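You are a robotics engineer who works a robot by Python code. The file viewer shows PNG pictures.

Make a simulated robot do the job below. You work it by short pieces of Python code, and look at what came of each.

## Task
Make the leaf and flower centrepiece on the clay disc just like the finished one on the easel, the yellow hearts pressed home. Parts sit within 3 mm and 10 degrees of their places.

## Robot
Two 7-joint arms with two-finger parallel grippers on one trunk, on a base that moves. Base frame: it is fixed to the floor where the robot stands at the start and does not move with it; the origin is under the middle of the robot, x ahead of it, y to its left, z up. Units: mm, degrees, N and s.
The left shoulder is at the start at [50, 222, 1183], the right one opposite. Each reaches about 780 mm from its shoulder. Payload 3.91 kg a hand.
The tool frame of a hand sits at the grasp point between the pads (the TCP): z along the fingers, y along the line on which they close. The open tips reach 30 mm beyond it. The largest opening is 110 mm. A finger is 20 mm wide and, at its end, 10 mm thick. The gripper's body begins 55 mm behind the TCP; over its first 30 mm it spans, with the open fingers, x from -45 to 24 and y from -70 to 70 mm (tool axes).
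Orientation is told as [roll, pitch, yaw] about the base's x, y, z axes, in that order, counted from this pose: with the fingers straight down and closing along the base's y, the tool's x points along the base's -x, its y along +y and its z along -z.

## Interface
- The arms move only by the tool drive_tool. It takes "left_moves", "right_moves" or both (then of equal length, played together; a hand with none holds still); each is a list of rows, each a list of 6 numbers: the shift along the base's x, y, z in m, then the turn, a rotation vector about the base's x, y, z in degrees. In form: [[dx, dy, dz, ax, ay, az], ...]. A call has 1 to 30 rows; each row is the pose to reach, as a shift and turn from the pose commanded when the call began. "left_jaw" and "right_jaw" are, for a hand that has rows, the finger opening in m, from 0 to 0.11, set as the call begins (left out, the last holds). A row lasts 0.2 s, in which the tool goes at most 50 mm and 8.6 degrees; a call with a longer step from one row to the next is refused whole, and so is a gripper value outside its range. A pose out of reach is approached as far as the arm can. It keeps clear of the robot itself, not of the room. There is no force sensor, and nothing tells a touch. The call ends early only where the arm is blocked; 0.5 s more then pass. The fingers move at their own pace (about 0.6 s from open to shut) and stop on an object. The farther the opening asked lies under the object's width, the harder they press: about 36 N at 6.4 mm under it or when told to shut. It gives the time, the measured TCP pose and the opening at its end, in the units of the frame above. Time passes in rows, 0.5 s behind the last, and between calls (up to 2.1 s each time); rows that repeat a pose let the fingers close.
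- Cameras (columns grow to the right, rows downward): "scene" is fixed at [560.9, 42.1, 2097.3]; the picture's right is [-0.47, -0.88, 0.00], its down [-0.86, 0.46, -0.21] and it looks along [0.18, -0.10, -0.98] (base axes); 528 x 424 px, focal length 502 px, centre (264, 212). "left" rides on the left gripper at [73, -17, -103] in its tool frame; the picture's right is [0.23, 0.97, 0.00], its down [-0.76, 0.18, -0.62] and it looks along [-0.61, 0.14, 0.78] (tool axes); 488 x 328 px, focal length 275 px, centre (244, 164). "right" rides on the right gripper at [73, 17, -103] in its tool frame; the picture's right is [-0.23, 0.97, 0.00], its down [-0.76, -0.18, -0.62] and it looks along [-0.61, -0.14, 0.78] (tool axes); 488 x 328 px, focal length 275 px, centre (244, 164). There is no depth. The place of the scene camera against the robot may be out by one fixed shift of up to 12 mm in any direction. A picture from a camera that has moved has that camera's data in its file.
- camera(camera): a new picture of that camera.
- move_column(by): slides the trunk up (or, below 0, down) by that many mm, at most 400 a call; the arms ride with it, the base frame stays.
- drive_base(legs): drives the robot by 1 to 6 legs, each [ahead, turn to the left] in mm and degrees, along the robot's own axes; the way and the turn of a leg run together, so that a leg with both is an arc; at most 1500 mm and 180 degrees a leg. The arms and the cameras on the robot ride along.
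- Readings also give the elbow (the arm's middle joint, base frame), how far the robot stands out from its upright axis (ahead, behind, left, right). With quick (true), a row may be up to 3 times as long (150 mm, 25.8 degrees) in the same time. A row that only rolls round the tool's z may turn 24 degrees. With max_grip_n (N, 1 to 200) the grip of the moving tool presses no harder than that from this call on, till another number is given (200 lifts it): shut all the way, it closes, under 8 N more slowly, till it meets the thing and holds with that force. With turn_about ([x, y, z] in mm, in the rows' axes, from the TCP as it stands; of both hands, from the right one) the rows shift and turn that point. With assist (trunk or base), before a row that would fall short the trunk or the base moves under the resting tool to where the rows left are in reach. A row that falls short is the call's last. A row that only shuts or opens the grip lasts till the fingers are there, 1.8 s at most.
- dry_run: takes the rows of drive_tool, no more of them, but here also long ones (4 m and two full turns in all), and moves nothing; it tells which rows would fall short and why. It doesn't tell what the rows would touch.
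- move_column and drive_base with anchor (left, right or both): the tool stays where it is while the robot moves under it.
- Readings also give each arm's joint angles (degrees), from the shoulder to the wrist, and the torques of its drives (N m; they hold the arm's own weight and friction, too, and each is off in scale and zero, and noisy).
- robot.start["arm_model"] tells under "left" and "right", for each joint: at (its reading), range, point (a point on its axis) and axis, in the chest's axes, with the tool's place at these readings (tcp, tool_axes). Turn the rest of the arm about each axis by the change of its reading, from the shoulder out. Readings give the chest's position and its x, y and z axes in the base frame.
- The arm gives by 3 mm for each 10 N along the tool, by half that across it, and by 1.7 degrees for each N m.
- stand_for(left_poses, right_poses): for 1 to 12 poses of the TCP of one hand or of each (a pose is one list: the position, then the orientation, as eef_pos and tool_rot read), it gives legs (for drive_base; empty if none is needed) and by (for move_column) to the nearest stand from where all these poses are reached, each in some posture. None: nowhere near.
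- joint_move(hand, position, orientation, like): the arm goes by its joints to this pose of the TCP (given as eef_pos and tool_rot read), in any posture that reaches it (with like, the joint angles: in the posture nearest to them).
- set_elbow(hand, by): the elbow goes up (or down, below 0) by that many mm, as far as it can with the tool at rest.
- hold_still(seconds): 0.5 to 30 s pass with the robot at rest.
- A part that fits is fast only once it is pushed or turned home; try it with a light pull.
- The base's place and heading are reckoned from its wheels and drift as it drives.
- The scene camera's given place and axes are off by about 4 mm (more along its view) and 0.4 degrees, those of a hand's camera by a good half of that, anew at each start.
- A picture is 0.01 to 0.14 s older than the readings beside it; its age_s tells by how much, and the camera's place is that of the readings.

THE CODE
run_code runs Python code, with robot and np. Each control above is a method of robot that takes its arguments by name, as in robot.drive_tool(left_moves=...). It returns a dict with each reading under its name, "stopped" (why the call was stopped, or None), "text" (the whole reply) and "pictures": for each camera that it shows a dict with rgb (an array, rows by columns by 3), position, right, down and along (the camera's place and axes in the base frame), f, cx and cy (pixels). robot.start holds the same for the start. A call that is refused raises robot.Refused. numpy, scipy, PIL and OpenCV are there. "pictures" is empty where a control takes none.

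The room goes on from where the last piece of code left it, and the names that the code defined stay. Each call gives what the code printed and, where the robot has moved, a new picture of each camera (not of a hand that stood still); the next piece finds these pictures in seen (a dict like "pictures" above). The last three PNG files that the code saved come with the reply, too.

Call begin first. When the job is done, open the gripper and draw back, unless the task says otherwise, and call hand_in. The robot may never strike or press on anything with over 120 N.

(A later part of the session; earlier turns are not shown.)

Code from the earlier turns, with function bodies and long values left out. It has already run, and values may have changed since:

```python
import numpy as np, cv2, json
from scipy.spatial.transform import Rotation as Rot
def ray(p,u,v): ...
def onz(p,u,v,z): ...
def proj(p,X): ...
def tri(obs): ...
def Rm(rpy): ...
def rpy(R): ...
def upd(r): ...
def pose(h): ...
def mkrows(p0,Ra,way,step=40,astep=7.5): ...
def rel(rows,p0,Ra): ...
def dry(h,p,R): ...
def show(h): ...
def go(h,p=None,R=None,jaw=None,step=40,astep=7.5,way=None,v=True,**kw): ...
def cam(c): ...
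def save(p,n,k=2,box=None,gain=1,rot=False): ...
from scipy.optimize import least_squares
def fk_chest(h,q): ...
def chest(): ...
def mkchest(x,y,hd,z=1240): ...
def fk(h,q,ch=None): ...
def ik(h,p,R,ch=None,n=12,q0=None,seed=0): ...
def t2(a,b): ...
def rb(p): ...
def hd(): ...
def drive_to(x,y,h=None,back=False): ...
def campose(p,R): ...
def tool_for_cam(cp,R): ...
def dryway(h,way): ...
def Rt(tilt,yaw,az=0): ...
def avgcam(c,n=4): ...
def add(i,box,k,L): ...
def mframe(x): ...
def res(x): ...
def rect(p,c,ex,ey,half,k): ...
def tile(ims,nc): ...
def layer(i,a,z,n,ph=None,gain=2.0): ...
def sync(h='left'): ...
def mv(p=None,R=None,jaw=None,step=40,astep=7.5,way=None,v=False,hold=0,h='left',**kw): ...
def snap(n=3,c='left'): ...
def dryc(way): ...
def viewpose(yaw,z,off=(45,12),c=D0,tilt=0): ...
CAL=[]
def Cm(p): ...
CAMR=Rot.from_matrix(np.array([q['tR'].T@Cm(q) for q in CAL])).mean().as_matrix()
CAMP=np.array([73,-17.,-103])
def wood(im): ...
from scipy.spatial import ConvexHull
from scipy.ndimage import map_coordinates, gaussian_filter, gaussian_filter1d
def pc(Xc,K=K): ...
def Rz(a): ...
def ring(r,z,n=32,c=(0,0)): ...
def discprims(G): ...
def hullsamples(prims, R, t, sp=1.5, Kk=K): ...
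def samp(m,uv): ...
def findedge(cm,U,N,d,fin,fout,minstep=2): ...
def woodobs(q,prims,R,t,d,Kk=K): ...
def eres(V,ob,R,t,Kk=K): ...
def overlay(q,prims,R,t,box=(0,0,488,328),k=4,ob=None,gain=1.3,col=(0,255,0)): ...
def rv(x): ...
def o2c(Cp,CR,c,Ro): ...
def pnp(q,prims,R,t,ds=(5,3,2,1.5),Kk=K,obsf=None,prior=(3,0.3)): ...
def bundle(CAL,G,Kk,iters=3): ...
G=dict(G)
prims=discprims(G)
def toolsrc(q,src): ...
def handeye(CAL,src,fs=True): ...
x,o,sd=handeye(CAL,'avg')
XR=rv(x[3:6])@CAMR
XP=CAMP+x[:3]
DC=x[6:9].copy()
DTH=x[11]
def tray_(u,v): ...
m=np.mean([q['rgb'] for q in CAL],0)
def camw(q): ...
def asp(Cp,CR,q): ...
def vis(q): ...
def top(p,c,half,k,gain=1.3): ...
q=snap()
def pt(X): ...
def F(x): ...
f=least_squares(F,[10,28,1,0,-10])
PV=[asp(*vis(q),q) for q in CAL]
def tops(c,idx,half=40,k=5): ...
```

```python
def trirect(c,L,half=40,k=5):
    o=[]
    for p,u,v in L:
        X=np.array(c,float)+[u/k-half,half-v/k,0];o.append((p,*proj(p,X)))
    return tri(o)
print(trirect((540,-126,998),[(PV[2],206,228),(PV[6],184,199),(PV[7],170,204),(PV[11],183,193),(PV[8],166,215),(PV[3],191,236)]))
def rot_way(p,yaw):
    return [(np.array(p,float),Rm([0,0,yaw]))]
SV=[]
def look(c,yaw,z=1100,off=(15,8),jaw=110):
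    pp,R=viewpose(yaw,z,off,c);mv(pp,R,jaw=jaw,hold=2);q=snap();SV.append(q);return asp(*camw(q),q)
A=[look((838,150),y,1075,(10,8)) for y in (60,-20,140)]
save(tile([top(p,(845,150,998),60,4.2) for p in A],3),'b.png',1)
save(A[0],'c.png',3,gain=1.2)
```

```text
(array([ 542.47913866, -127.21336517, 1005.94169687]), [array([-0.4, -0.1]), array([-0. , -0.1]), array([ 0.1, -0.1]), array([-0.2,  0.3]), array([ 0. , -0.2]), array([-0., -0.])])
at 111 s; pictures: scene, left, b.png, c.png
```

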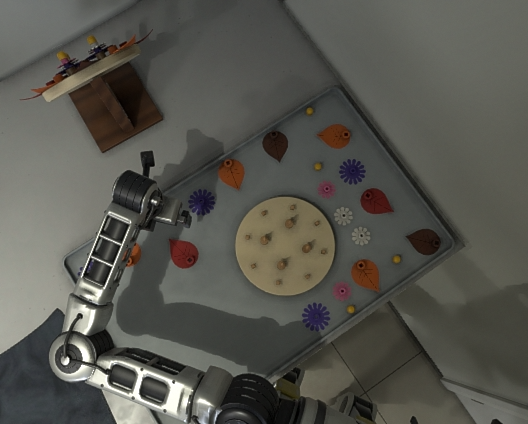

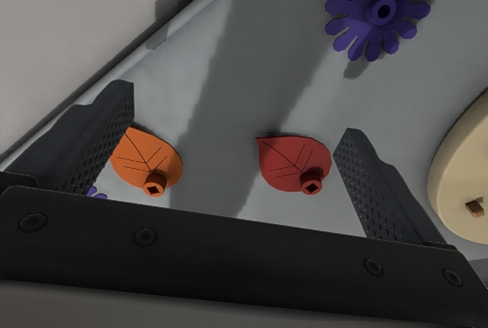

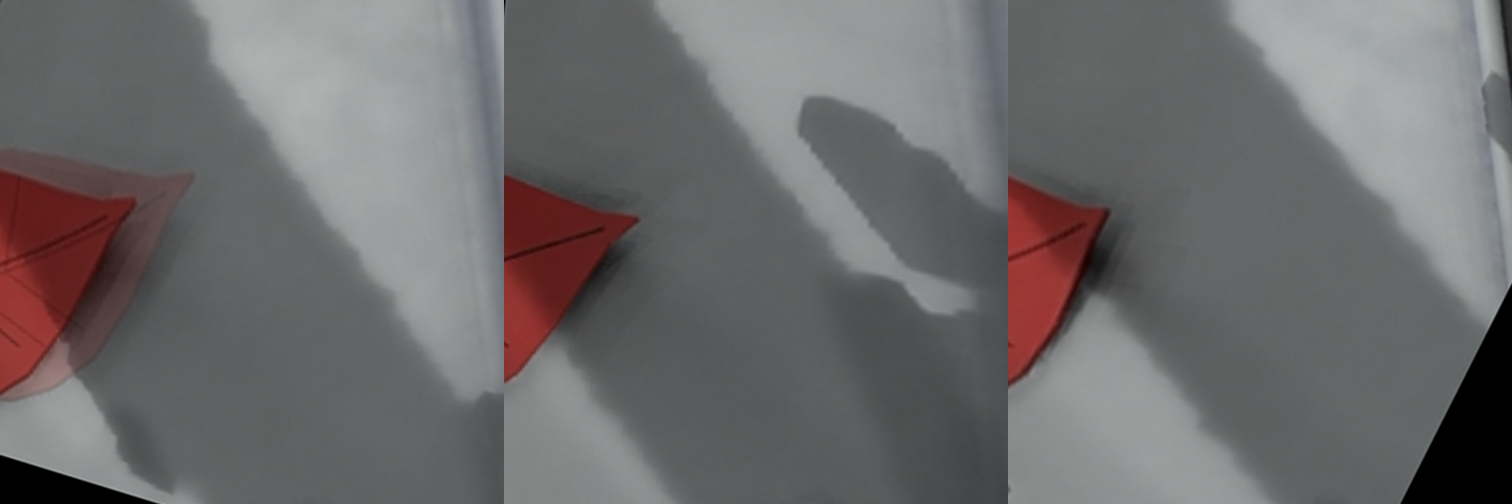

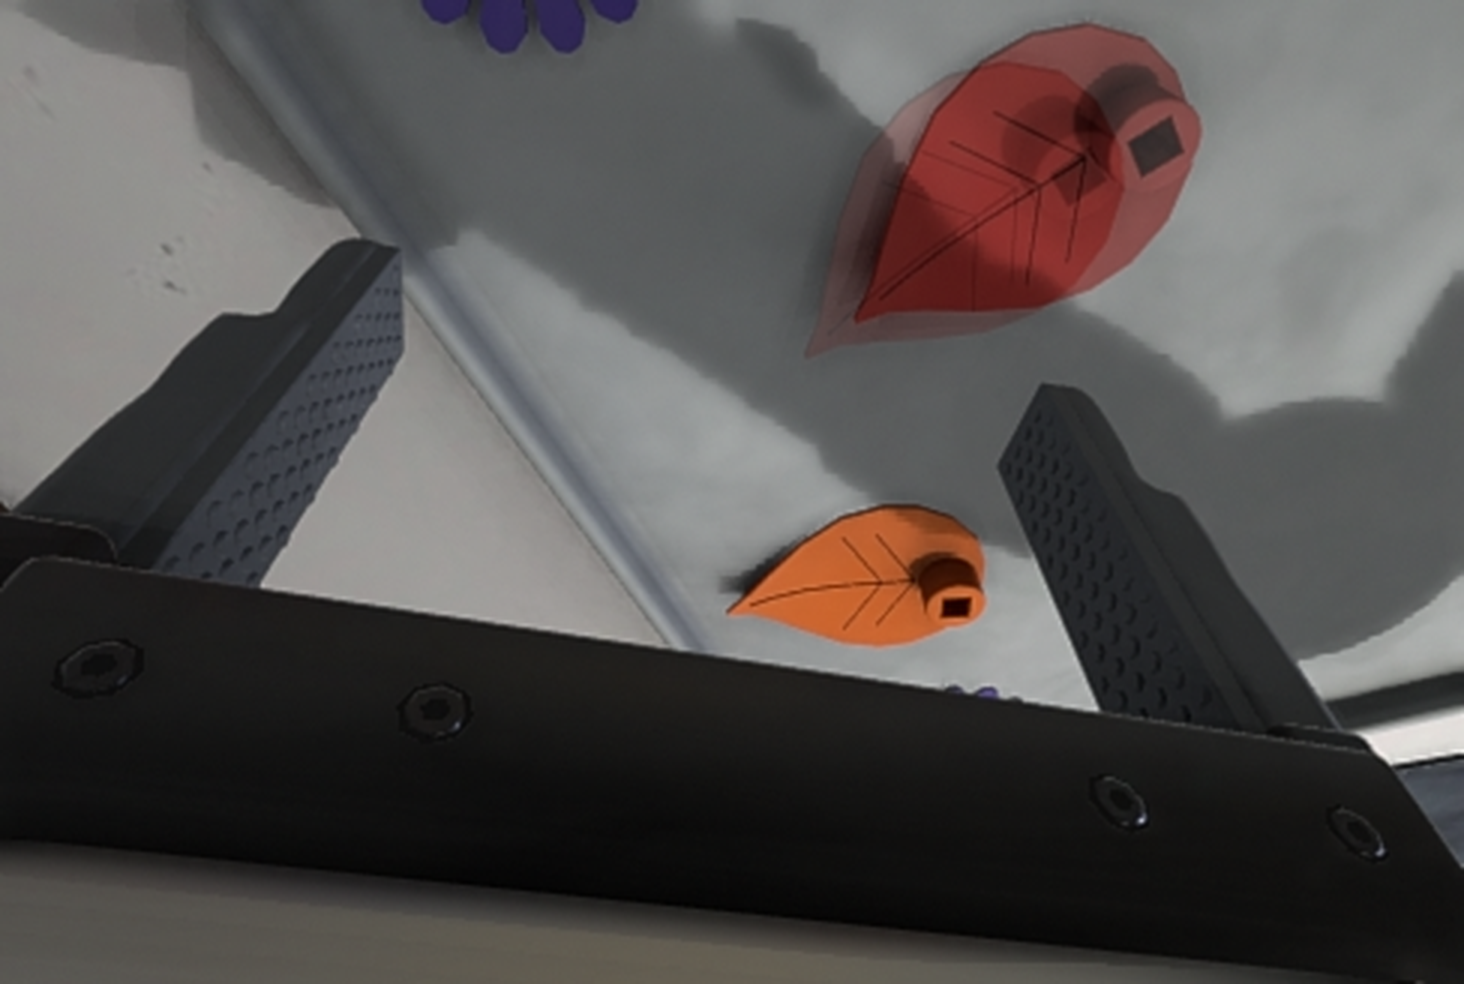

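```python
print(onz(asp(*camw(SV[-1]),SV[-1]),311,187,1010))
A=[look((775,140),y,1070,(10,8)) for y in (140,70,0,-60)]
save(tile([top(p,(778,142,998),55,7) for p in A],2),'b.png',1)
```

```text
[ 750.20625555  136.33271935 1010.        ]
OFF None 4.457755841612812 4.2121436714880645 time: 119.0
left_eef_pos: [765.3, 142.5, 1073.2]
left_tool_rot: [-0.1, 0.3, -55.8]
left_grip_width: 109.9
left_joint angles: [109.2, 111.9, -98.5, 122.7, -90.9, 102.0, -172.9]
left_joint torques: [2.55, -4.19, 4.93, 0.76, -0.06, 0.2, 0.05]
left_elbow: [619.3, 384.9, 1205.7]
left hand out of reach, approached as far as the arm can: row 8 (row 8: joint 7 at its end (1 is at the shoulder); short by 2
Traceback (most recent call last):
  File "code38", line 3, in <module>
    A=[look((775,140),y,1070,(10,8)) for y in (140,70,0,-60)]
       ~~~~^^^^^^^^^^^^^^^^^^^^^^^^^
  File "code37", line 12, in look
    pp,R=viewpose(yaw,z,off,c);mv(pp,R,jaw=jaw,hold=2);q=snap();SV.append(q);return asp(*camw(q),q)
                               ~~^^^^^^^^^^^^^^^^^^^^^
  File "code30", line 18, in mv
    print('OFF',r['stopped'],e,ea,r['text'][:400]);sync(h);raise RuntimeError('move fell short')
                                                           ^^^^^^^^^^^^^^^^^^^^^^^^^^^^^^^^^^^^^
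RuntimeError: move fell short
at 119 s; pictures: scene, left
```

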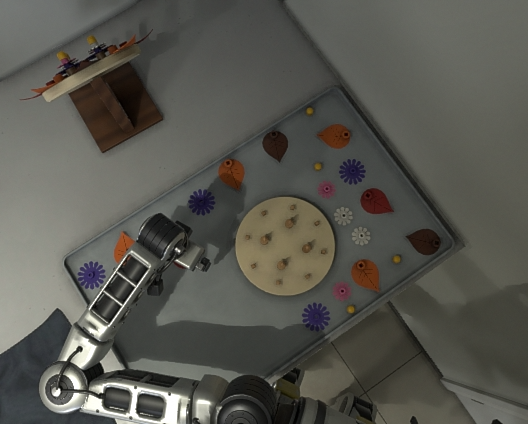

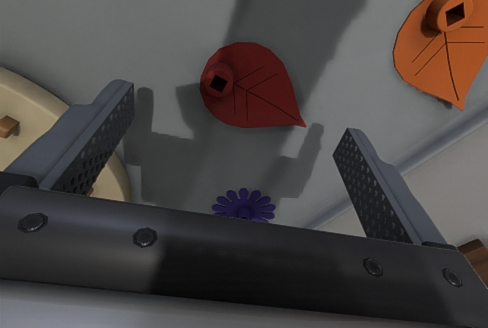

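```python
q=snap();SV.append(q);LV=SV[-4:]
A=[asp(*camw(q),q) for q in LV]
save(tile([top(p,(775,145,998),50,7.5,1.8) for p in A],2),'b.png',1)
```

```text
at 119 s; pictures: b.png
```

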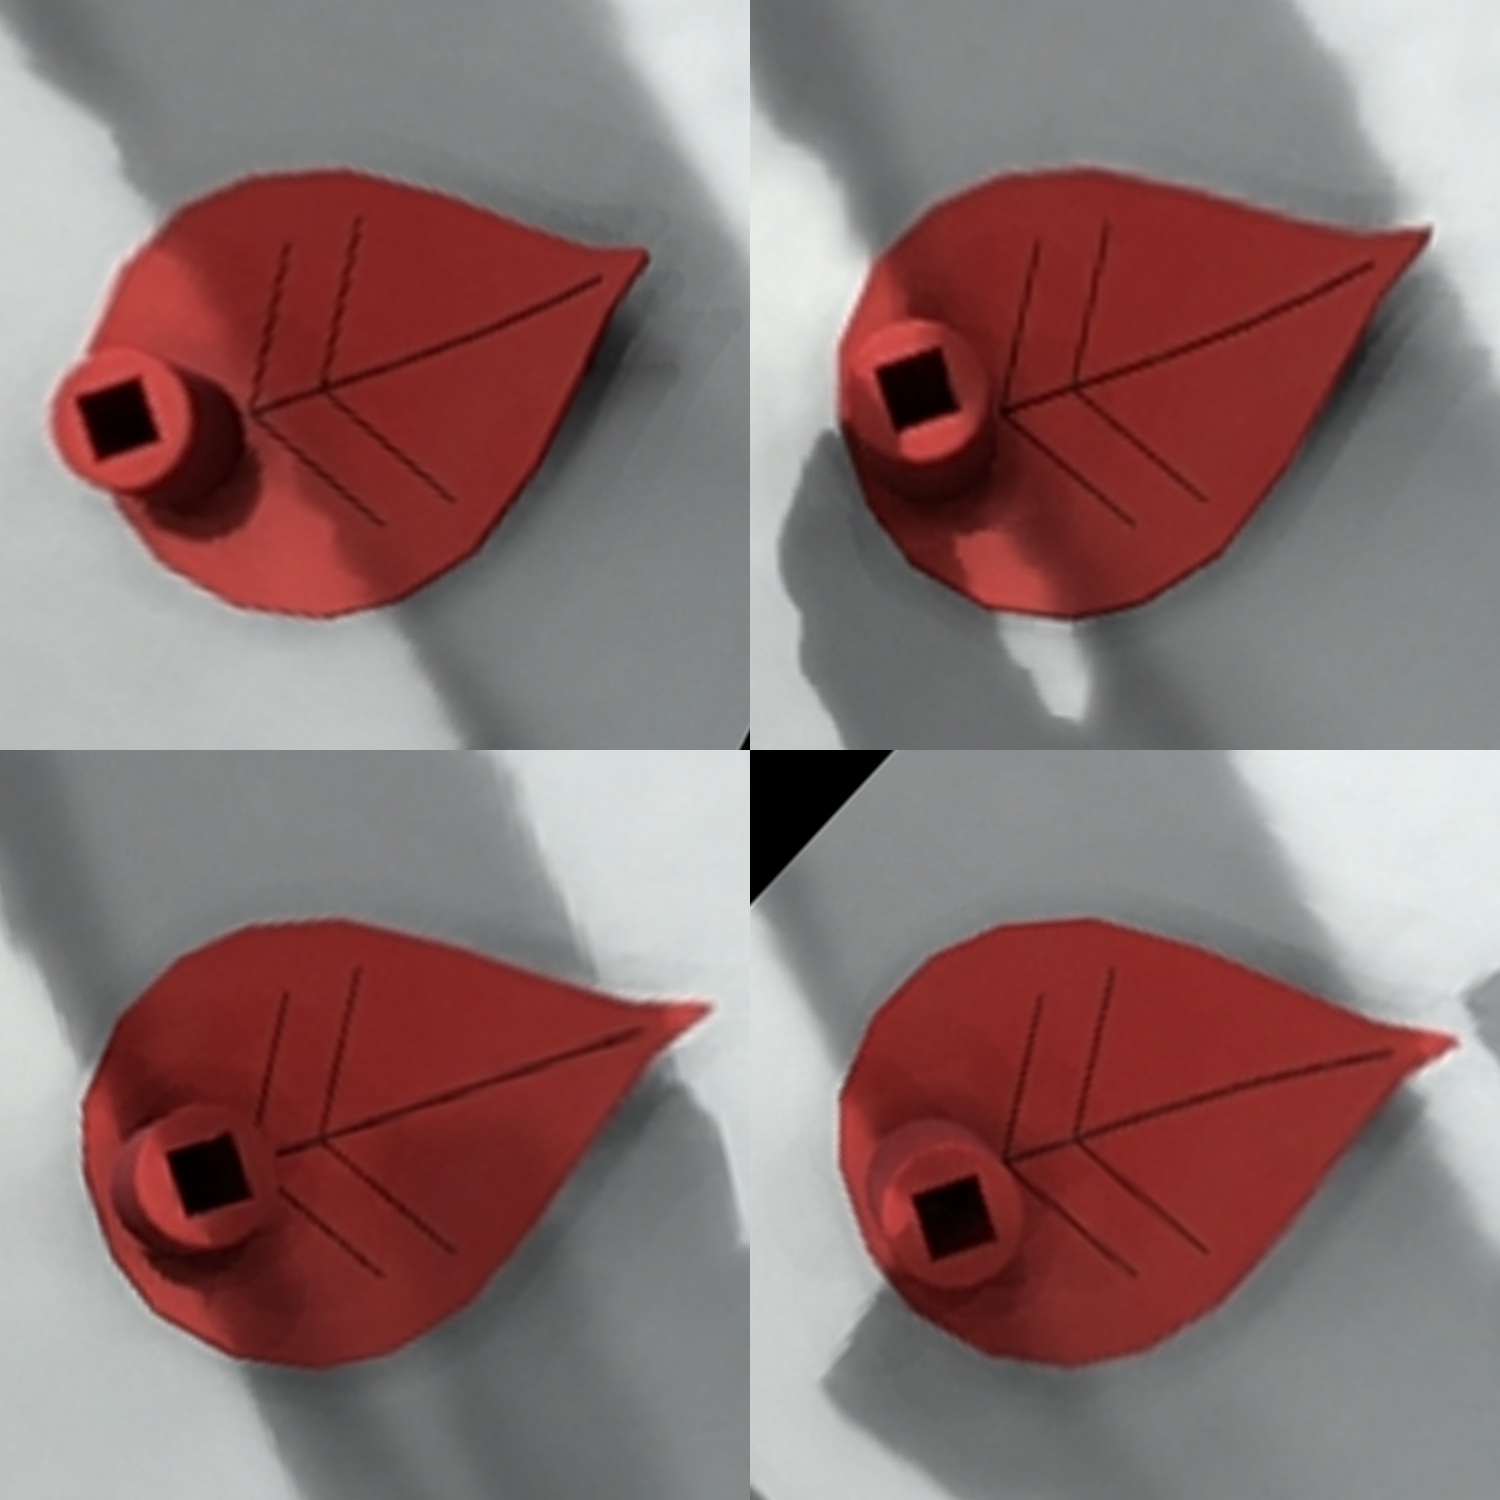

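```python
offs=[(0,0),(750,0),(0,750),(750,750)]
def tr4(L): 
    X,e=trirect((775,145,998),[(p,u-o[0],v-o[1]) for p,o,(u,v) in zip(A,offs,L)],50,7.5);return X,np.abs(e).max()
Fe=dict(h1=[(76,397),(874,363),(164,1152),(911,1196)],h2=[(141,378),(939,344),(231,1130),(978,1175)],h3=[(162,441),(960,410),(253,1196),(999,1241)],h4=[(96,462),(895,431),(187,1218),(933,1262)],
tip=[(648,253),(1433,229),(714,1006),(1460,1042)],v2=[(325,389),(1076,387),(323,1139),(1077,1139)],va=[(288,242),(1038,239),(286,990),(1041,992)],vb=[(360,217),(1108,220),(359,967),(1112,968)],vc=[(383,523),(1134,525),(383,1276),(1136,1275)],vd=[(454,500),(1207,502),(457,1253),(1208,1253)],ve=[(600,277),(1373,263),(643,1029),(1392,1052)])
T={k:tr4(v) for k,v in Fe.items()}
hc=np.mean([T['h%d'%i][0] for i in (1,2,3,4)],0);ax=T['tip'][0]-hc;th=np.degrees(np.arctan2(ax[1],ax[0]));print(hc,th)
ZT=996.4
for k in T: print(k,(Rz(-th)@(T[k][0]-np.r_[hc[:2],ZT])).round(2),T[k][1])
for u,v in [(83,355),(117,278),(178,212),(250,178),(340,170),(425,187),(520,218),(620,248),(660,305),(590,400),(525,490),(468,552),(395,598),(318,616),(235,607),(155,560),(105,500),(83,425)]:
    X=np.array([775+u/7.5-50,145+50-v/7.5,998]);print((Rz(-th)@(X-np.r_[hc[:2],ZT])).round(1)[:2],end=' ')
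im=top(A[3],(775,145,998),50,14,1.8);save(im[200:1250],'a.png',1)
```

```text
[ 749.00200947  136.88328155 1010.59536061] 18.360806194356794
h1 [-4.25  4.38 14.12] 0.8
h2 [ 4.29  4.19 14.18] 0.6
h3 [ 4.25 -4.31 14.25] 0.4
h4 [-4.29 -4.25 14.23] 0.6
tip [68.09 -0.   11.17] 0.3
v2 [20.37 -0.11  1.67] 0.5
va [21.87 20.11  1.79] 0.5
vb [31.9  20.05  1.56] 0.4
vc [ 22.08 -19.81   1.73] 0.3
vd [ 32.16 -19.98   1.99] 0.3
ve [60.93  0.15  7.9 ] 0.3
[-8.9 14.3] [-1.3 22.6] [ 9.1 28.4] [19.7 29.7] [31.4 26.9] [41.5 21.2] [52.2 13.3] [63.6  5.3] [66.2 -3.6] [ 53.4 -12.7] [ 41.4 -21.3] [ 31.6 -26.8] [ 20.4 -29.5] [  9.9 -28.6] [ -0.2 -24. ] [ -8.4 -14.7] [-12.2  -5. ] [-11.8   5.5]
at 119 s; pictures: a.png
```

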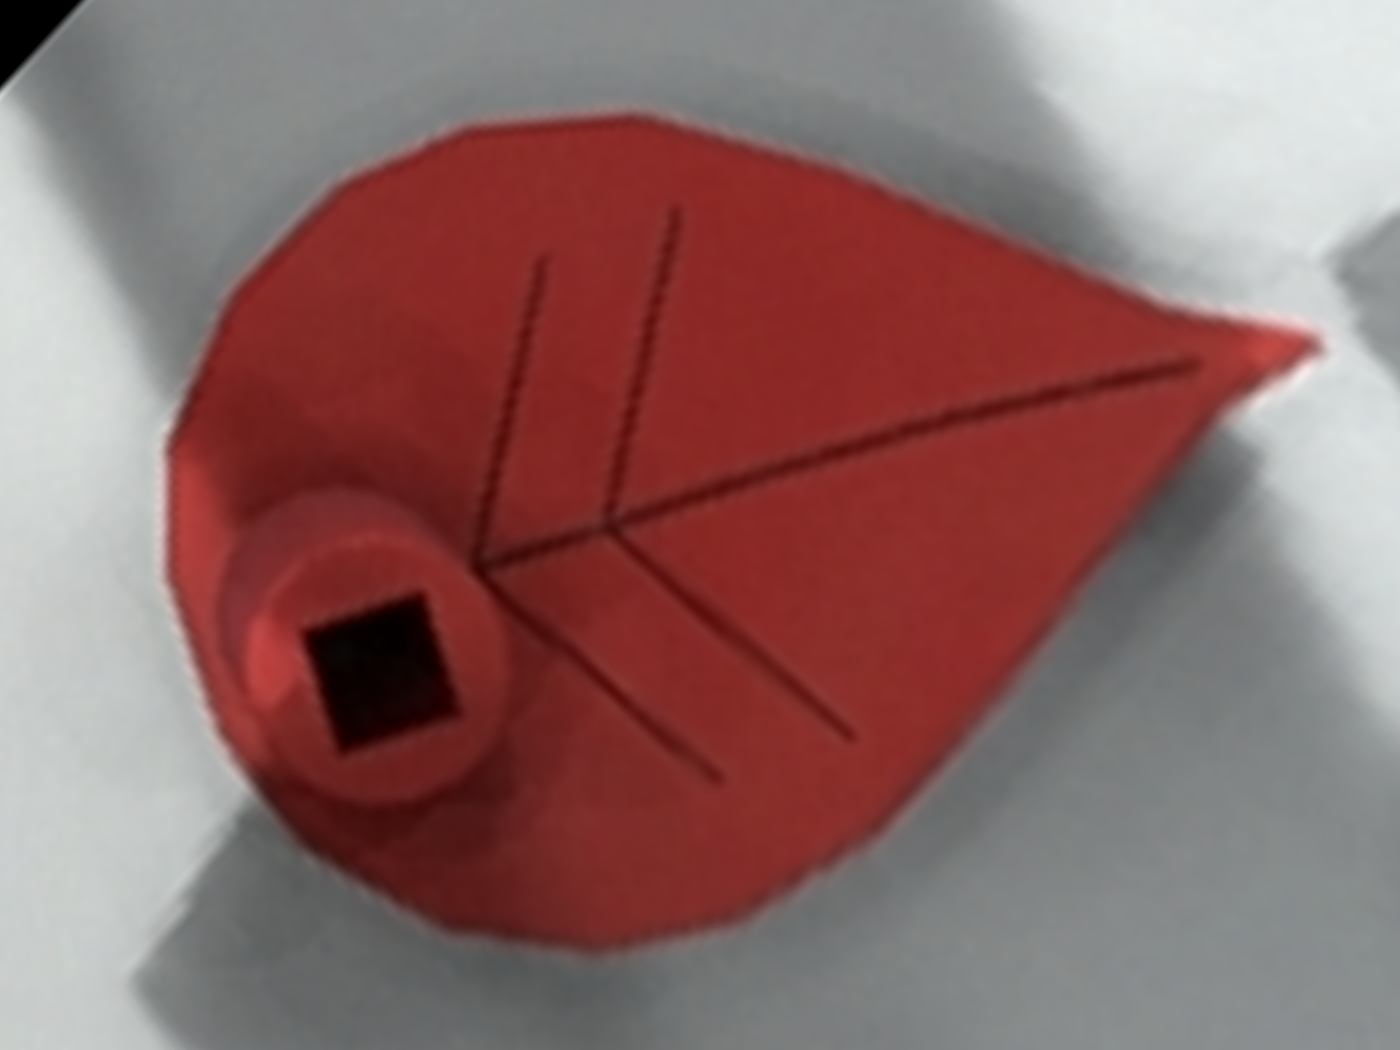

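```python
PUV=[];PKV=[]
for y in (-20,60,140):
    look((856,60),y,1065,(8,8));PUV.append(SV[-1])
mv([800,-150,1130],Rm([0,0,140]))
for y in (150,60,-30):
    look((785,-210),y,1075,(8,8));PKV.append(SV[-1])
save(tile([top(asp(*camw(q),q),(856,60,998),36,7,1.8) for q in PUV],3),'a.png',1)
save(tile([top(asp(*camw(q),q),(755,-208,998),28,9,1.5) for q in PKV]+[top(asp(*camw(q),q),(810,-212,998),28,9,1.5) for q in PKV],3),'b.png',1)
```

```text
at 135 s; pictures: scene, left, a.png, b.png
```

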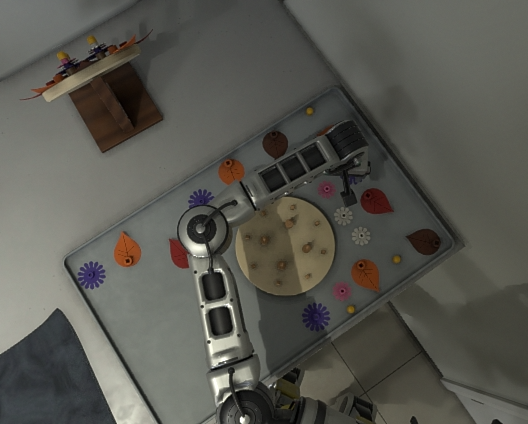

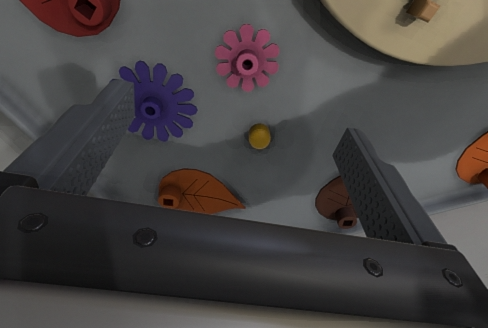

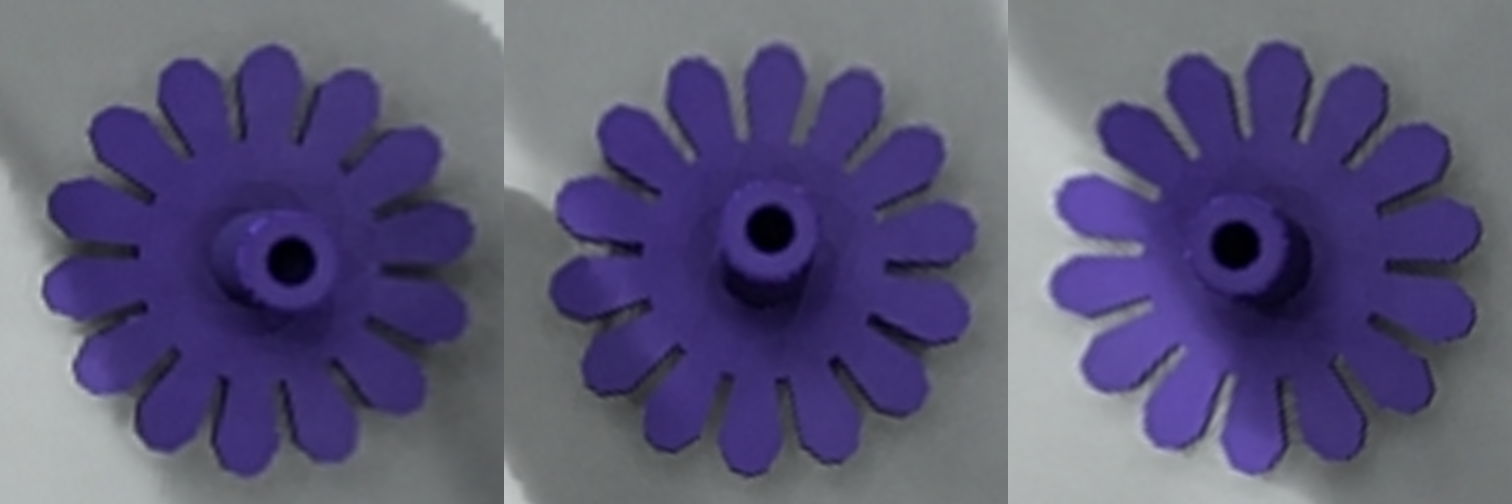

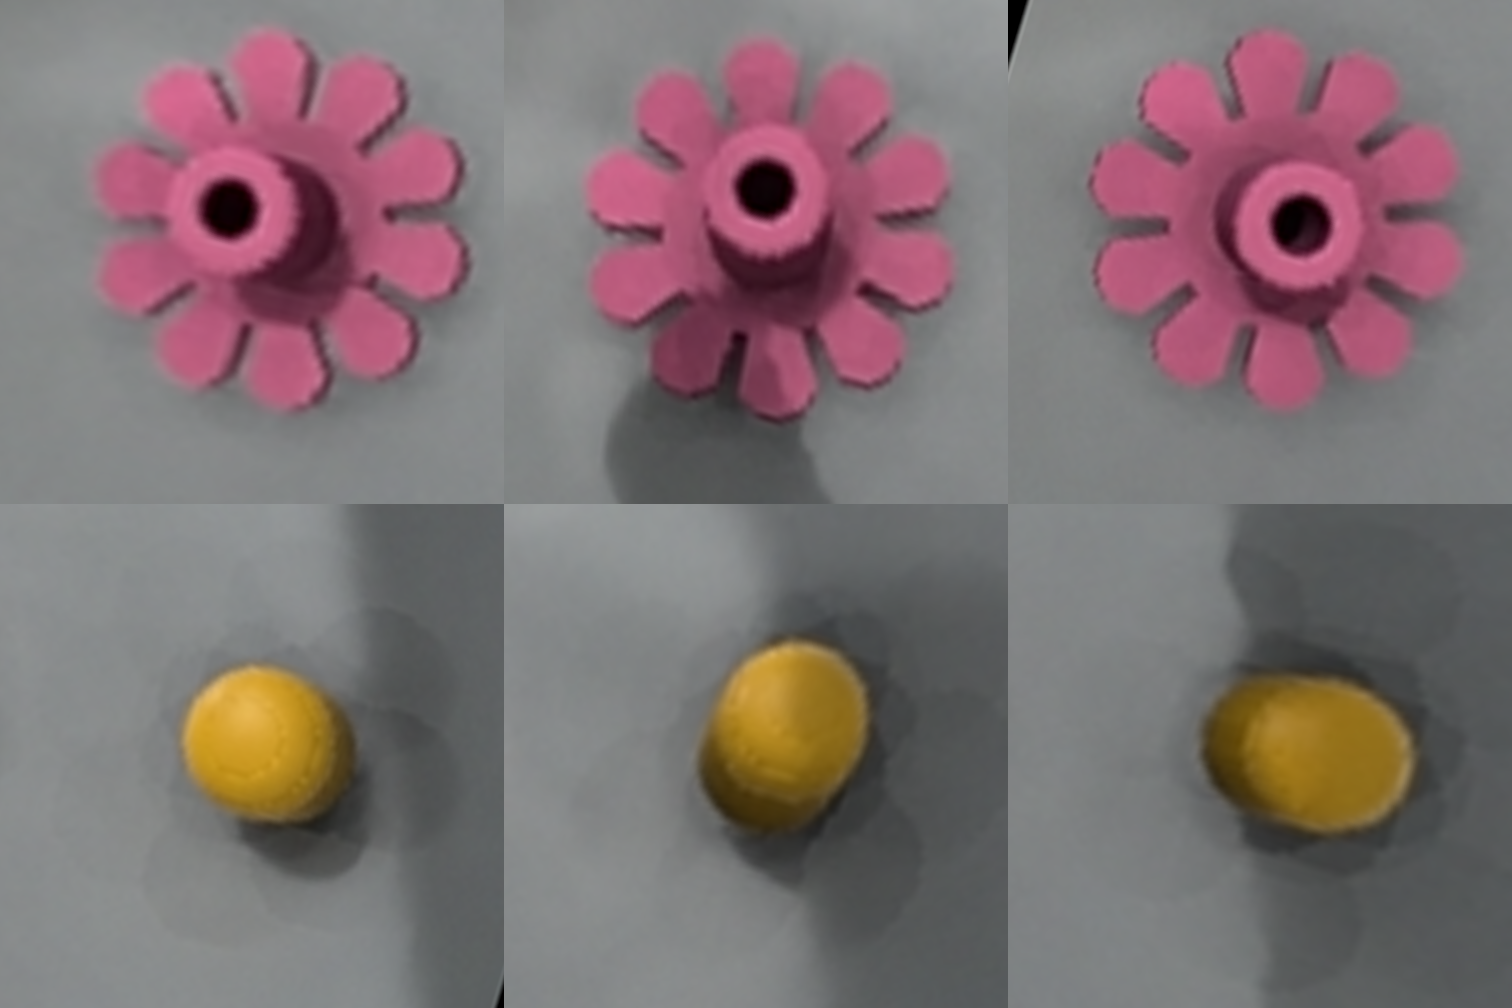

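```python
SH={'leaf':dict(y0=5.2,x1=-8.6,y1=14.5,x2=-0.7,y2=23.3,x3=9.5,y3=28.5,x4=20.,y4=29.6,x5=31.5,y5=26.8,y6=21.,y7=12.5,y8=4.2,curl=9.6,hw=4.28,hr=9.,h=14.),
 'purple':dict(R=31.,r0=17.5,w0=3.2,r1=26.,w1=4.5,r2=29.7,w2=3.0,hw=3.25,hr=7.,h=10.),
 'small':dict(R=21.,r0=12.,w0=2.9,r1=17.3,w1=4.2,r2=20.,w2=2.8,hw=3.25,hr=7.,h=10.),
 'heart':dict(hr=8.,h1=10.,r2=6.8,h2=13.,r3=4.,h=14.8)}
TH=1.6
def prism(poly,zb,use=None): 
    return dict(k='prism',V=np.r_[np.c_[poly,zb+TH],np.c_[poly,zb]],use=use,z=1)
def model(kind,g=None):
    if kind=='disc':
        g=g or G;return [dict(k='hull',V=P,z=P[:,2].max(),wood=1) for P in discprims(g)]
    g=g or SH[kind]
    if kind=='leaf':
        h=[(-12,g['y0'])]+[(g['x%d'%i],g['y%d'%i]) for i in range(1,6)]+[(41,g['y6']),(51,g['y7']),(61,g['y8'])]
        poly=np.array([(x,-y) for x,y in h]+[(68,0)]+h[::-1],float)
        zb=g['curl']*(np.clip(poly[:,0]-30,0,None)/38)**2
        w=g['hw']
        return [prism(poly,zb),dict(k='hull',V=np.r_[ring(g['hr'],TH),ring(g['hr'],g['h'])],z=g['h']),dict(k='hole',V=np.array([[w,w,g['h']],[-w,w,g['h']],[-w,-w,g['h']],[w,-w,g['h']]]),z=g['h']+.1)]
    if kind in('purple','small'):
        n=14 if kind=='purple' else 10
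        pe=np.array([(g['r0'],-g['w0']),(g['r1'],-g['w1']),(g['r2'],-g['w2']),(g['R'],0),(g['r2'],g['w2']),(g['r1'],g['w1']),(g['r0'],g['w0'])])
        poly=np.vstack([pe@Rz(360/n*k)[:2,:2].T for k in range(n)])
        return [prism(poly,np.zeros(len(poly)),np.tile([0,1,1,1,1,0,0],n)),dict(k='hull',V=np.r_[ring(g['hr'],TH),ring(g['hr'],g['h']-.5),ring(g['hr']-.5,g['h'])],z=g['h']),dict(k='hole',V=ring(g['hw'],g['h'],24),z=g['h']+.1)]
    if kind=='heart':
        return [dict(k='hull',V=np.r_[ring(g['hr'],0),ring(g['hr'],g['h1']),ring(g['r2'],g['h2']),ring(g['r3'],g['h'])],z=g['h'])]
def fingers(w):
    out=[]
    for sg in (1,-1):
        y=w/2
        a=np.array([[x,sg*yy,z] for x in(-10.5,10.8) for yy in (y-.3,y+11) for z in(29,5)])
        b=np.array([[x,sg*yy,z] for x in(-11,12) for yy in (y-.3,y+17.5) for z in(8,-20)]+[[x,sg*yy,-60] for x in(-12,13) for yy in (y-.3,y+23)])
        out.append([(P-XP)@XR for P in (a,b)])
    return out
BODY=np.array([[0,183],[20,181],[150,192],[330,215],[460,243],[488,275],[488,328],[0,328]],float)
def fill(m,uv,v): cv2.fillPoly(m,[np.round((np.clip(uv,-2000,2500)*2-.5)*8).astype(np.int32)],int(v),8,3)
def hl(uv): return uv[ConvexHull(uv).vertices]
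def idmap(objs,w):
    # objs: dict(m,R,t,z0,held)
    m=np.zeros((656,976),np.int32);L=[]
    for i,o in enumerate(objs):
        for j,p in enumerate(o['m']):
            z=o.get('z0',0)+p['z']
            if o.get('held'): z=2000+(1 if p['k']=='prism' else 10+p['z'])
            L.append((z,i,j))
    if w is not None: L+=[(2005,-1,0),(2100,-1,1)];fg=fingers(w)
    for z,i,j in sorted(L):
        if i<0:
            for P in fg[j]: fill(m,hl(pc(P)),1)
            continue
        o=objs[i];p=o['m'][j];Xc=p['V']@o['R'].T+o['t']
        if Xc[:,2].min()<20: continue
        uv=pc(Xc);v=(i+1)*100+j
        if p['k']=='hull': fill(m,hl(uv),v)
        elif p['k']=='hole': fill(m,uv,v)
        else: n=len(uv)//2;fill(m,uv[:n],v);fill(m,uv[n:],v)
    fill(m,BODY,1)
    return m
def idat(m,uv): return m[np.clip((uv[:,1]*2).astype(int),0,655),np.clip((uv[:,0]*2).astype(int),0,975)]
def segs(p,R,t):
    V=p['V'];uv=pc(V@R.T+t)
    if p['k']=='hull': a=ConvexHull(uv).vertices;b=np.roll(a,-1);sg=1
    elif p['k']=='hole': a=np.arange(len(V));b=np.roll(a,-1);sg=-1
    else:
        n=len(V)//2;a=np.arange(n);b=np.roll(a,-1);sg=-1
        if p['use'] is not None: a=a[p['use']>0];b=b[p['use']>0]
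        e=V[b]-V[a];no=np.c_[e[:,1],-e[:,0],0*e[:,0]];Cc=-R.T@t
        face=((Cc-V[a])*no).sum(1)>0;a=a+n*face;b=b+n*face
    e=uv[b]-uv[a];L=np.linalg.norm(e,axis=1)+1e-9;cs=np.r_[0,np.cumsum(L)]
    ss=np.arange(.6,cs[-1],1.2);j=np.searchsorted(cs,ss)-1;fr=(ss-cs[j])/L[j]
    if len(V)<=8:
        ok=(fr*L[j]>1)&((1-fr)*L[j]>1);j=j[ok];fr=fr[ok]
    X=V[a[j]]*(1-fr[:,None])+V[b[j]]*fr[:,None]
    return a[j],b[j],fr,pc(X@R.T+t),sg*np.c_[e[j,1],-e[j,0]]/L[j,None]
def samp3(im,uv): 
    u=(uv-.5).astype(np.float32)
    return np.stack([map_coordinates(im[...,c],[u[...,1],u[...,0]],order=1,mode='nearest') for c in range(3)],-1)
def nrm(x): return x/(np.linalg.norm(x,axis=-1,keepdims=True)+1e-9)
def observe(q,objs,idx,d,m=None):
    im=q['rgb'];m=idmap(objs,q['w']) if m is None else m;out={}
    ts=np.arange(-d-2.5,d+2.51,0.25)
    for i in idx:
        o=objs[i];L=[];off=0
        ys,xs=np.nonzero(m[::2,::2]//100==i+1)
        if len(ys)<5: out[i]=None;continue
        ref=np.median(nrm(im[ys,xs]+3),0) if 'col' not in o else o['col'];ref=nrm(ref)
        for j,p in enumerate(o['m']):
            n=len(p['V']);off+=n
            if (p['V']@o['R'].T+o['t'])[:,2].min()<20: continue
            a,b,fr,U,N=segs(p,o['R'],o['t']);v=(i+1)*100+j
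            if len(a)==0: continue
            o1=idat(m,U+1.2*N);o2=idat(m,U+2.5*N)
            ok=(idat(m,U-.8*N)==v)&(idat(m,U-2*N)//100==i+1)&(U[:,0]>4)&(U[:,0]<484)&(U[:,1]>4)
            if p['k']=='hole': ok&=(o1==v-1)&(o2==v-1)
            else: ok&=(o1//100!=i+1)&(o2//100!=i+1)&(o1==o2)&(o1!=1)
            if not ok.any(): continue
            a,b,fr,U,N=[x[ok] for x in (a,b,fr,U,N)]
            P=samp3(im,U[:,None]+ts[None,:,None]*N[:,None])+3
            if p['k']=='hole': pr=P.sum(2)/3;good=np.ones(len(U),bool)
            else:
                bg=P[:,-4:].mean(1);w=bg-(bg@ref)[:,None]*ref;sn=np.linalg.norm(w,axis=1)/np.linalg.norm(bg,axis=1)
                pr=(P*nrm(w)[:,None]).sum(2);good=sn>0.07
                if o.get('white'):
                    lum=sn<0.12;pr[lum]=-P[lum].sum(2)/3*.5;good|=lum
            g=gaussian_filter1d(pr,2,axis=1,order=1,mode='nearest')*4
            gw=g*np.exp(-(ts/(1.5*d))**2)[None];gw[:,np.abs(ts)>d]=-1e9
            jj=gw.argmax(1);ii=np.arange(len(jj))
            w=np.clip(g-0.4*g[ii,jj][:,None],0,None)*(np.abs(ts[None]-ts[jj][:,None])<=1.25)
            te=(w*ts).sum(1)/(w.sum(1)+1e-9);E=U+te[:,None]*N
            ok=good&(g[ii,jj]>2)&(np.abs(ts[jj])<d-.01)
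            if p['k']!='hole':
                ci=nrm(samp3(im,E-1.5*N)+3);co=nrm(samp3(im,E+1.8*N)+3)
                di=np.linalg.norm(ci-ref,axis=1);do=np.linalg.norm(co-ref,axis=1)
                ok&=(di<0.16)&((di<do*.7)|bool(o.get('white')))
            L.append([a[ok]+off-n,b[ok]+off-n,fr[ok],E[ok],N[ok],np.full(ok.sum(),j)])
        out[i]=[np.concatenate(x) for x in zip(*L)] if L else None
    return out
def allV(m): return np.vstack([p['V'] for p in m])
def draw(q,objs,obs=None,box=(0,0,488,328),k=4,gain=1.4):
    im=np.clip(q['rgb'][box[1]:box[3],box[0]:box[2]]*gain,0,255).astype(np.uint8)
    im=cv2.resize(im,None,fx=k,fy=k,interpolation=cv2.INTER_CUBIC);m=idmap(objs,q['w'])
    for i,o in enumerate(objs):
        for j,p in enumerate(o['m']):
            if (p['V']@o['R'].T+o['t'])[:,2].min()<20: continue
            a,b,fr,U,N=segs(p,o['R'],o['t']);ok=idat(m,U-.8*N)==(i+1)*100+j
            for e in U[ok]: cv2.circle(im,tuple(np.round(((e-box[:2])*k-.5)*16).astype(int)),14,(0,255,0),-1,cv2.LINE_AA,4)
    for ob in (obs or {}).values():
        if ob is not None:
            for e in ob[3]: cv2.circle(im,tuple(np.round(((e-box[:2])*k-.5)*16).astype(int)),12,(0,200,255),-1,cv2.LINE_AA,4)
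    return im
def fitpart(q,kind,c,Ro,Cp,CR,sig=(5,5,.5,.1,.1,5),ds=(5,4,3,2,1.5),others=(),held=False,white=False,prior=None):
    # pose (c,Ro) in the frame in which the camera is (Cp,CR)
    m=model(kind);V=allV(m);x=np.zeros(6);c=np.array(c,float);sig=np.array(sig)
    def ap(x): return o2c(Cp,CR,c+x[:3],rv(x[3:])@Ro)
    for d in ds:
        R,t=ap(x);o=dict(m=m,R=R,t=t,z0=c[2],held=held,white=white);objs=[o]+list(others)
        ob=observe(q,objs,[0],d)[0]
        if ob is None or len(ob[0])<8: return None
        wt=np.where(ob[5]==2,1.5,1.)
        f=least_squares(lambda x:np.r_[wt*eres(V,ob,*ap(x)),0.6*x/sig],x,loss='soft_l1',f_scale=0.35*d/1.5);x=f.x
    o['R'],o['t']=ap(x)
    return dict(c=c+x[:3],Ro=rv(x[3:])@Ro,o=o,ob=ob,n=len(ob[0]),e=f.fun[:-6].std(),objs=objs)
def yawof(R): return np.degrees(np.arctan2(R[1,0],R[0,0]))
def tiltof(R): return np.degrees(R[:2,2])
def shapefit(kind,views,c,yaw,free):
    fits=[]
    for q in views:
        r=fitpart(q,kind,[*c,ZT],Rz(yaw),*camw(q),sig=(5,5,1,.2,.2,5));fits.append(r);print(r['c'].round(2),yawof(r['Ro']).round(2),r['n'],r['e'].round(2))
    for it in range(2):
        g0=SH[kind]
        def F(x):
            g=dict(g0);g.update(zip(free,x));V=allV(model(kind,g));ps=x[len(free):].reshape(-1,6)
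            return np.concatenate([np.r_[eres(V,r['ob'],*o2c(*camw(q),r['c']+d[:3],rv(d[3:])@r['Ro'])),(r['c'][2]+d[2]-ZT)*1.,(tiltof(rv(d[3:])@r['Ro']))*5,d[5]*.01] for q,r,d in zip(views,fits,ps)]+[(x[:len(free)]-[g0[k] for k in free])*1.0])
        f=least_squares(F,np.r_[[g0[k] for k in free],np.zeros(6*len(views))],loss='soft_l1',f_scale=.35)
        SH[kind]=dict(g0);SH[kind].update({k:round(float(v),2) for k,v in zip(free,f.x)})
        fits=[fitpart(q,kind,[*r['c'][:2],ZT],Rz(yawof(r['Ro'])),*camw(q),sig=(5,5,1,.2,.2,5),ds=(2,1.5,1.5)) for q,r in zip(views,fits)]
    print(SH[kind])
    for r in fits: print('  ',r['c'].round(2),yawof(r['Ro']).round(2),tiltof(r['Ro']).round(2),r['n'],r['e'].round(2))
    return fits
def crop(q,r,half=70,k=5,cx=0):
    u,v=pc(r['o']['t']+r['o']['R']@[cx,0,0]).astype(int);u=int(np.clip(u,half,488-half));v=int(np.clip(v,half,328-half))
    return draw(q,r['objs'],{0:r['ob']},(u-half,v-half,u+half,v+half),k)
fl=shapefit('leaf',LV,(749,137),18.4,list(SH['leaf']))
fp=shapefit('purple',PUV,(857,59),10,list(SH['purple']))
fs=shapefit('small',PKV,(757.5,-204.5),20,list(SH['small']))
fh=shapefit('heart',PKV,(812,-211.5),0,list(SH['heart']))
save(tile([crop(LV[1],fl[1],70,5,25),crop(PUV[1],fp[1]),crop(PKV[1],fs[1],50,7),crop(PKV[1],fh[1],35,10)],2),'a.png',1)
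```

```text
[749.81 136.63 997.31] 18.05 273 0.32
[749.25 136.89 996.66] 17.77 284 0.45
[748.69 136.7  997.03] 18.48 294 0.52
[749.6  136.8  996.04] 18.48 297 0.45
{'y0': 2.64, 'x1': -8.22, 'y1': 14.82, 'x2': -0.23, 'y2': 23.9, 'x3': 9.74, 'y3': 28.94, 'x4': 19.8, 'y4': 30.0, 'x5': 31.59, 'y5': 27.09, 'y6': 21.08, 'y7': 12.83, 'y8': 4.0, 'curl': 9.17, 'hw': 4.23, 'hr': 8.65, 'h': 13.97}
   [749.33 136.66 996.78] 18.43 [-0.02  0.09] 271 0.23
   [749.14 136.95 996.38] 18.04 [-0.5  0. ] 284 0.33
   [748.81 136.73 996.42] 18.49 [-0.1   0.09] 295 0.32
   [749.64 136.65 995.58] 18.34 [-0.3  -0.05] 297 0.28
[856.87  58.74 996.82] 8.91 267 0.17
[857.05  58.99 996.29] 8.86 272 0.18
[857.15  58.98 997.5 ] 8.95 273 0.19
{'R': 31.04, 'r0': 17.5, 'w0': 3.2, 'r1': 26.08, 'w1': 4.73, 'r2': 30.02, 'w2': 2.63, 'hw': 3.31, 'hr': 7.0, 'h': 10.1}
   [857.11  58.73 996.36] 8.91 [-0.18  0.12] 267 0.11
   [857.11  59.2  995.85] 8.86 [-0.04  0.06] 273 0.11
   [856.95  59.05 997.06] 8.94 [-0.01  0.04] 274 0.13
[ 758.8  -204.71  997.59] 20.88 149 0.27
[ 756.6  -206.29  997.98] 21.1 169 0.23
[ 756.13 -204.26  998.36] 20.97 188 0.22
{'R': 21.08, 'r0': 12.0, 'w0': 2.9, 'r1': 17.45, 'w1': 4.53, 'r2': 20.28, 'w2': 2.69, 'hw': 3.18, 'hr': 8.01, 'h': 10.3}
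   [ 757.85 -204.5   995.98] 20.97 [-0.01  0.02] 150 0.18
   [ 756.53 -205.56  996.45] 21.12 [-0.03  0.02] 172 0.15
   [ 756.64 -204.39  996.71] 21.02 [-0.17  0.07] 190 0.17
[ 811.31 -210.52  989.34] -2.34 69 0.39
[ 814.57 -206.66  984.08] 0.23 68 0.34
[ 811.84 -210.98  995.8 ] -25.31 64 0.31
{'hr': 7.63, 'h1': 10.01, 'r2': 6.3, 'h2': 12.85, 'r3': 4.0, 'h': 14.8}
   [ 813.11 -211.12  994.85] 0.92 [-0.01 -0.08] 71 0.41
   [ 811.37 -212.18  996.02] -7.8 [-0.01 -0.01] 66 0.32
   [ 811.83 -211.1   996.05] -25.84 [0.   0.01] 62 0.24
at 135 s; pictures: a.png
```

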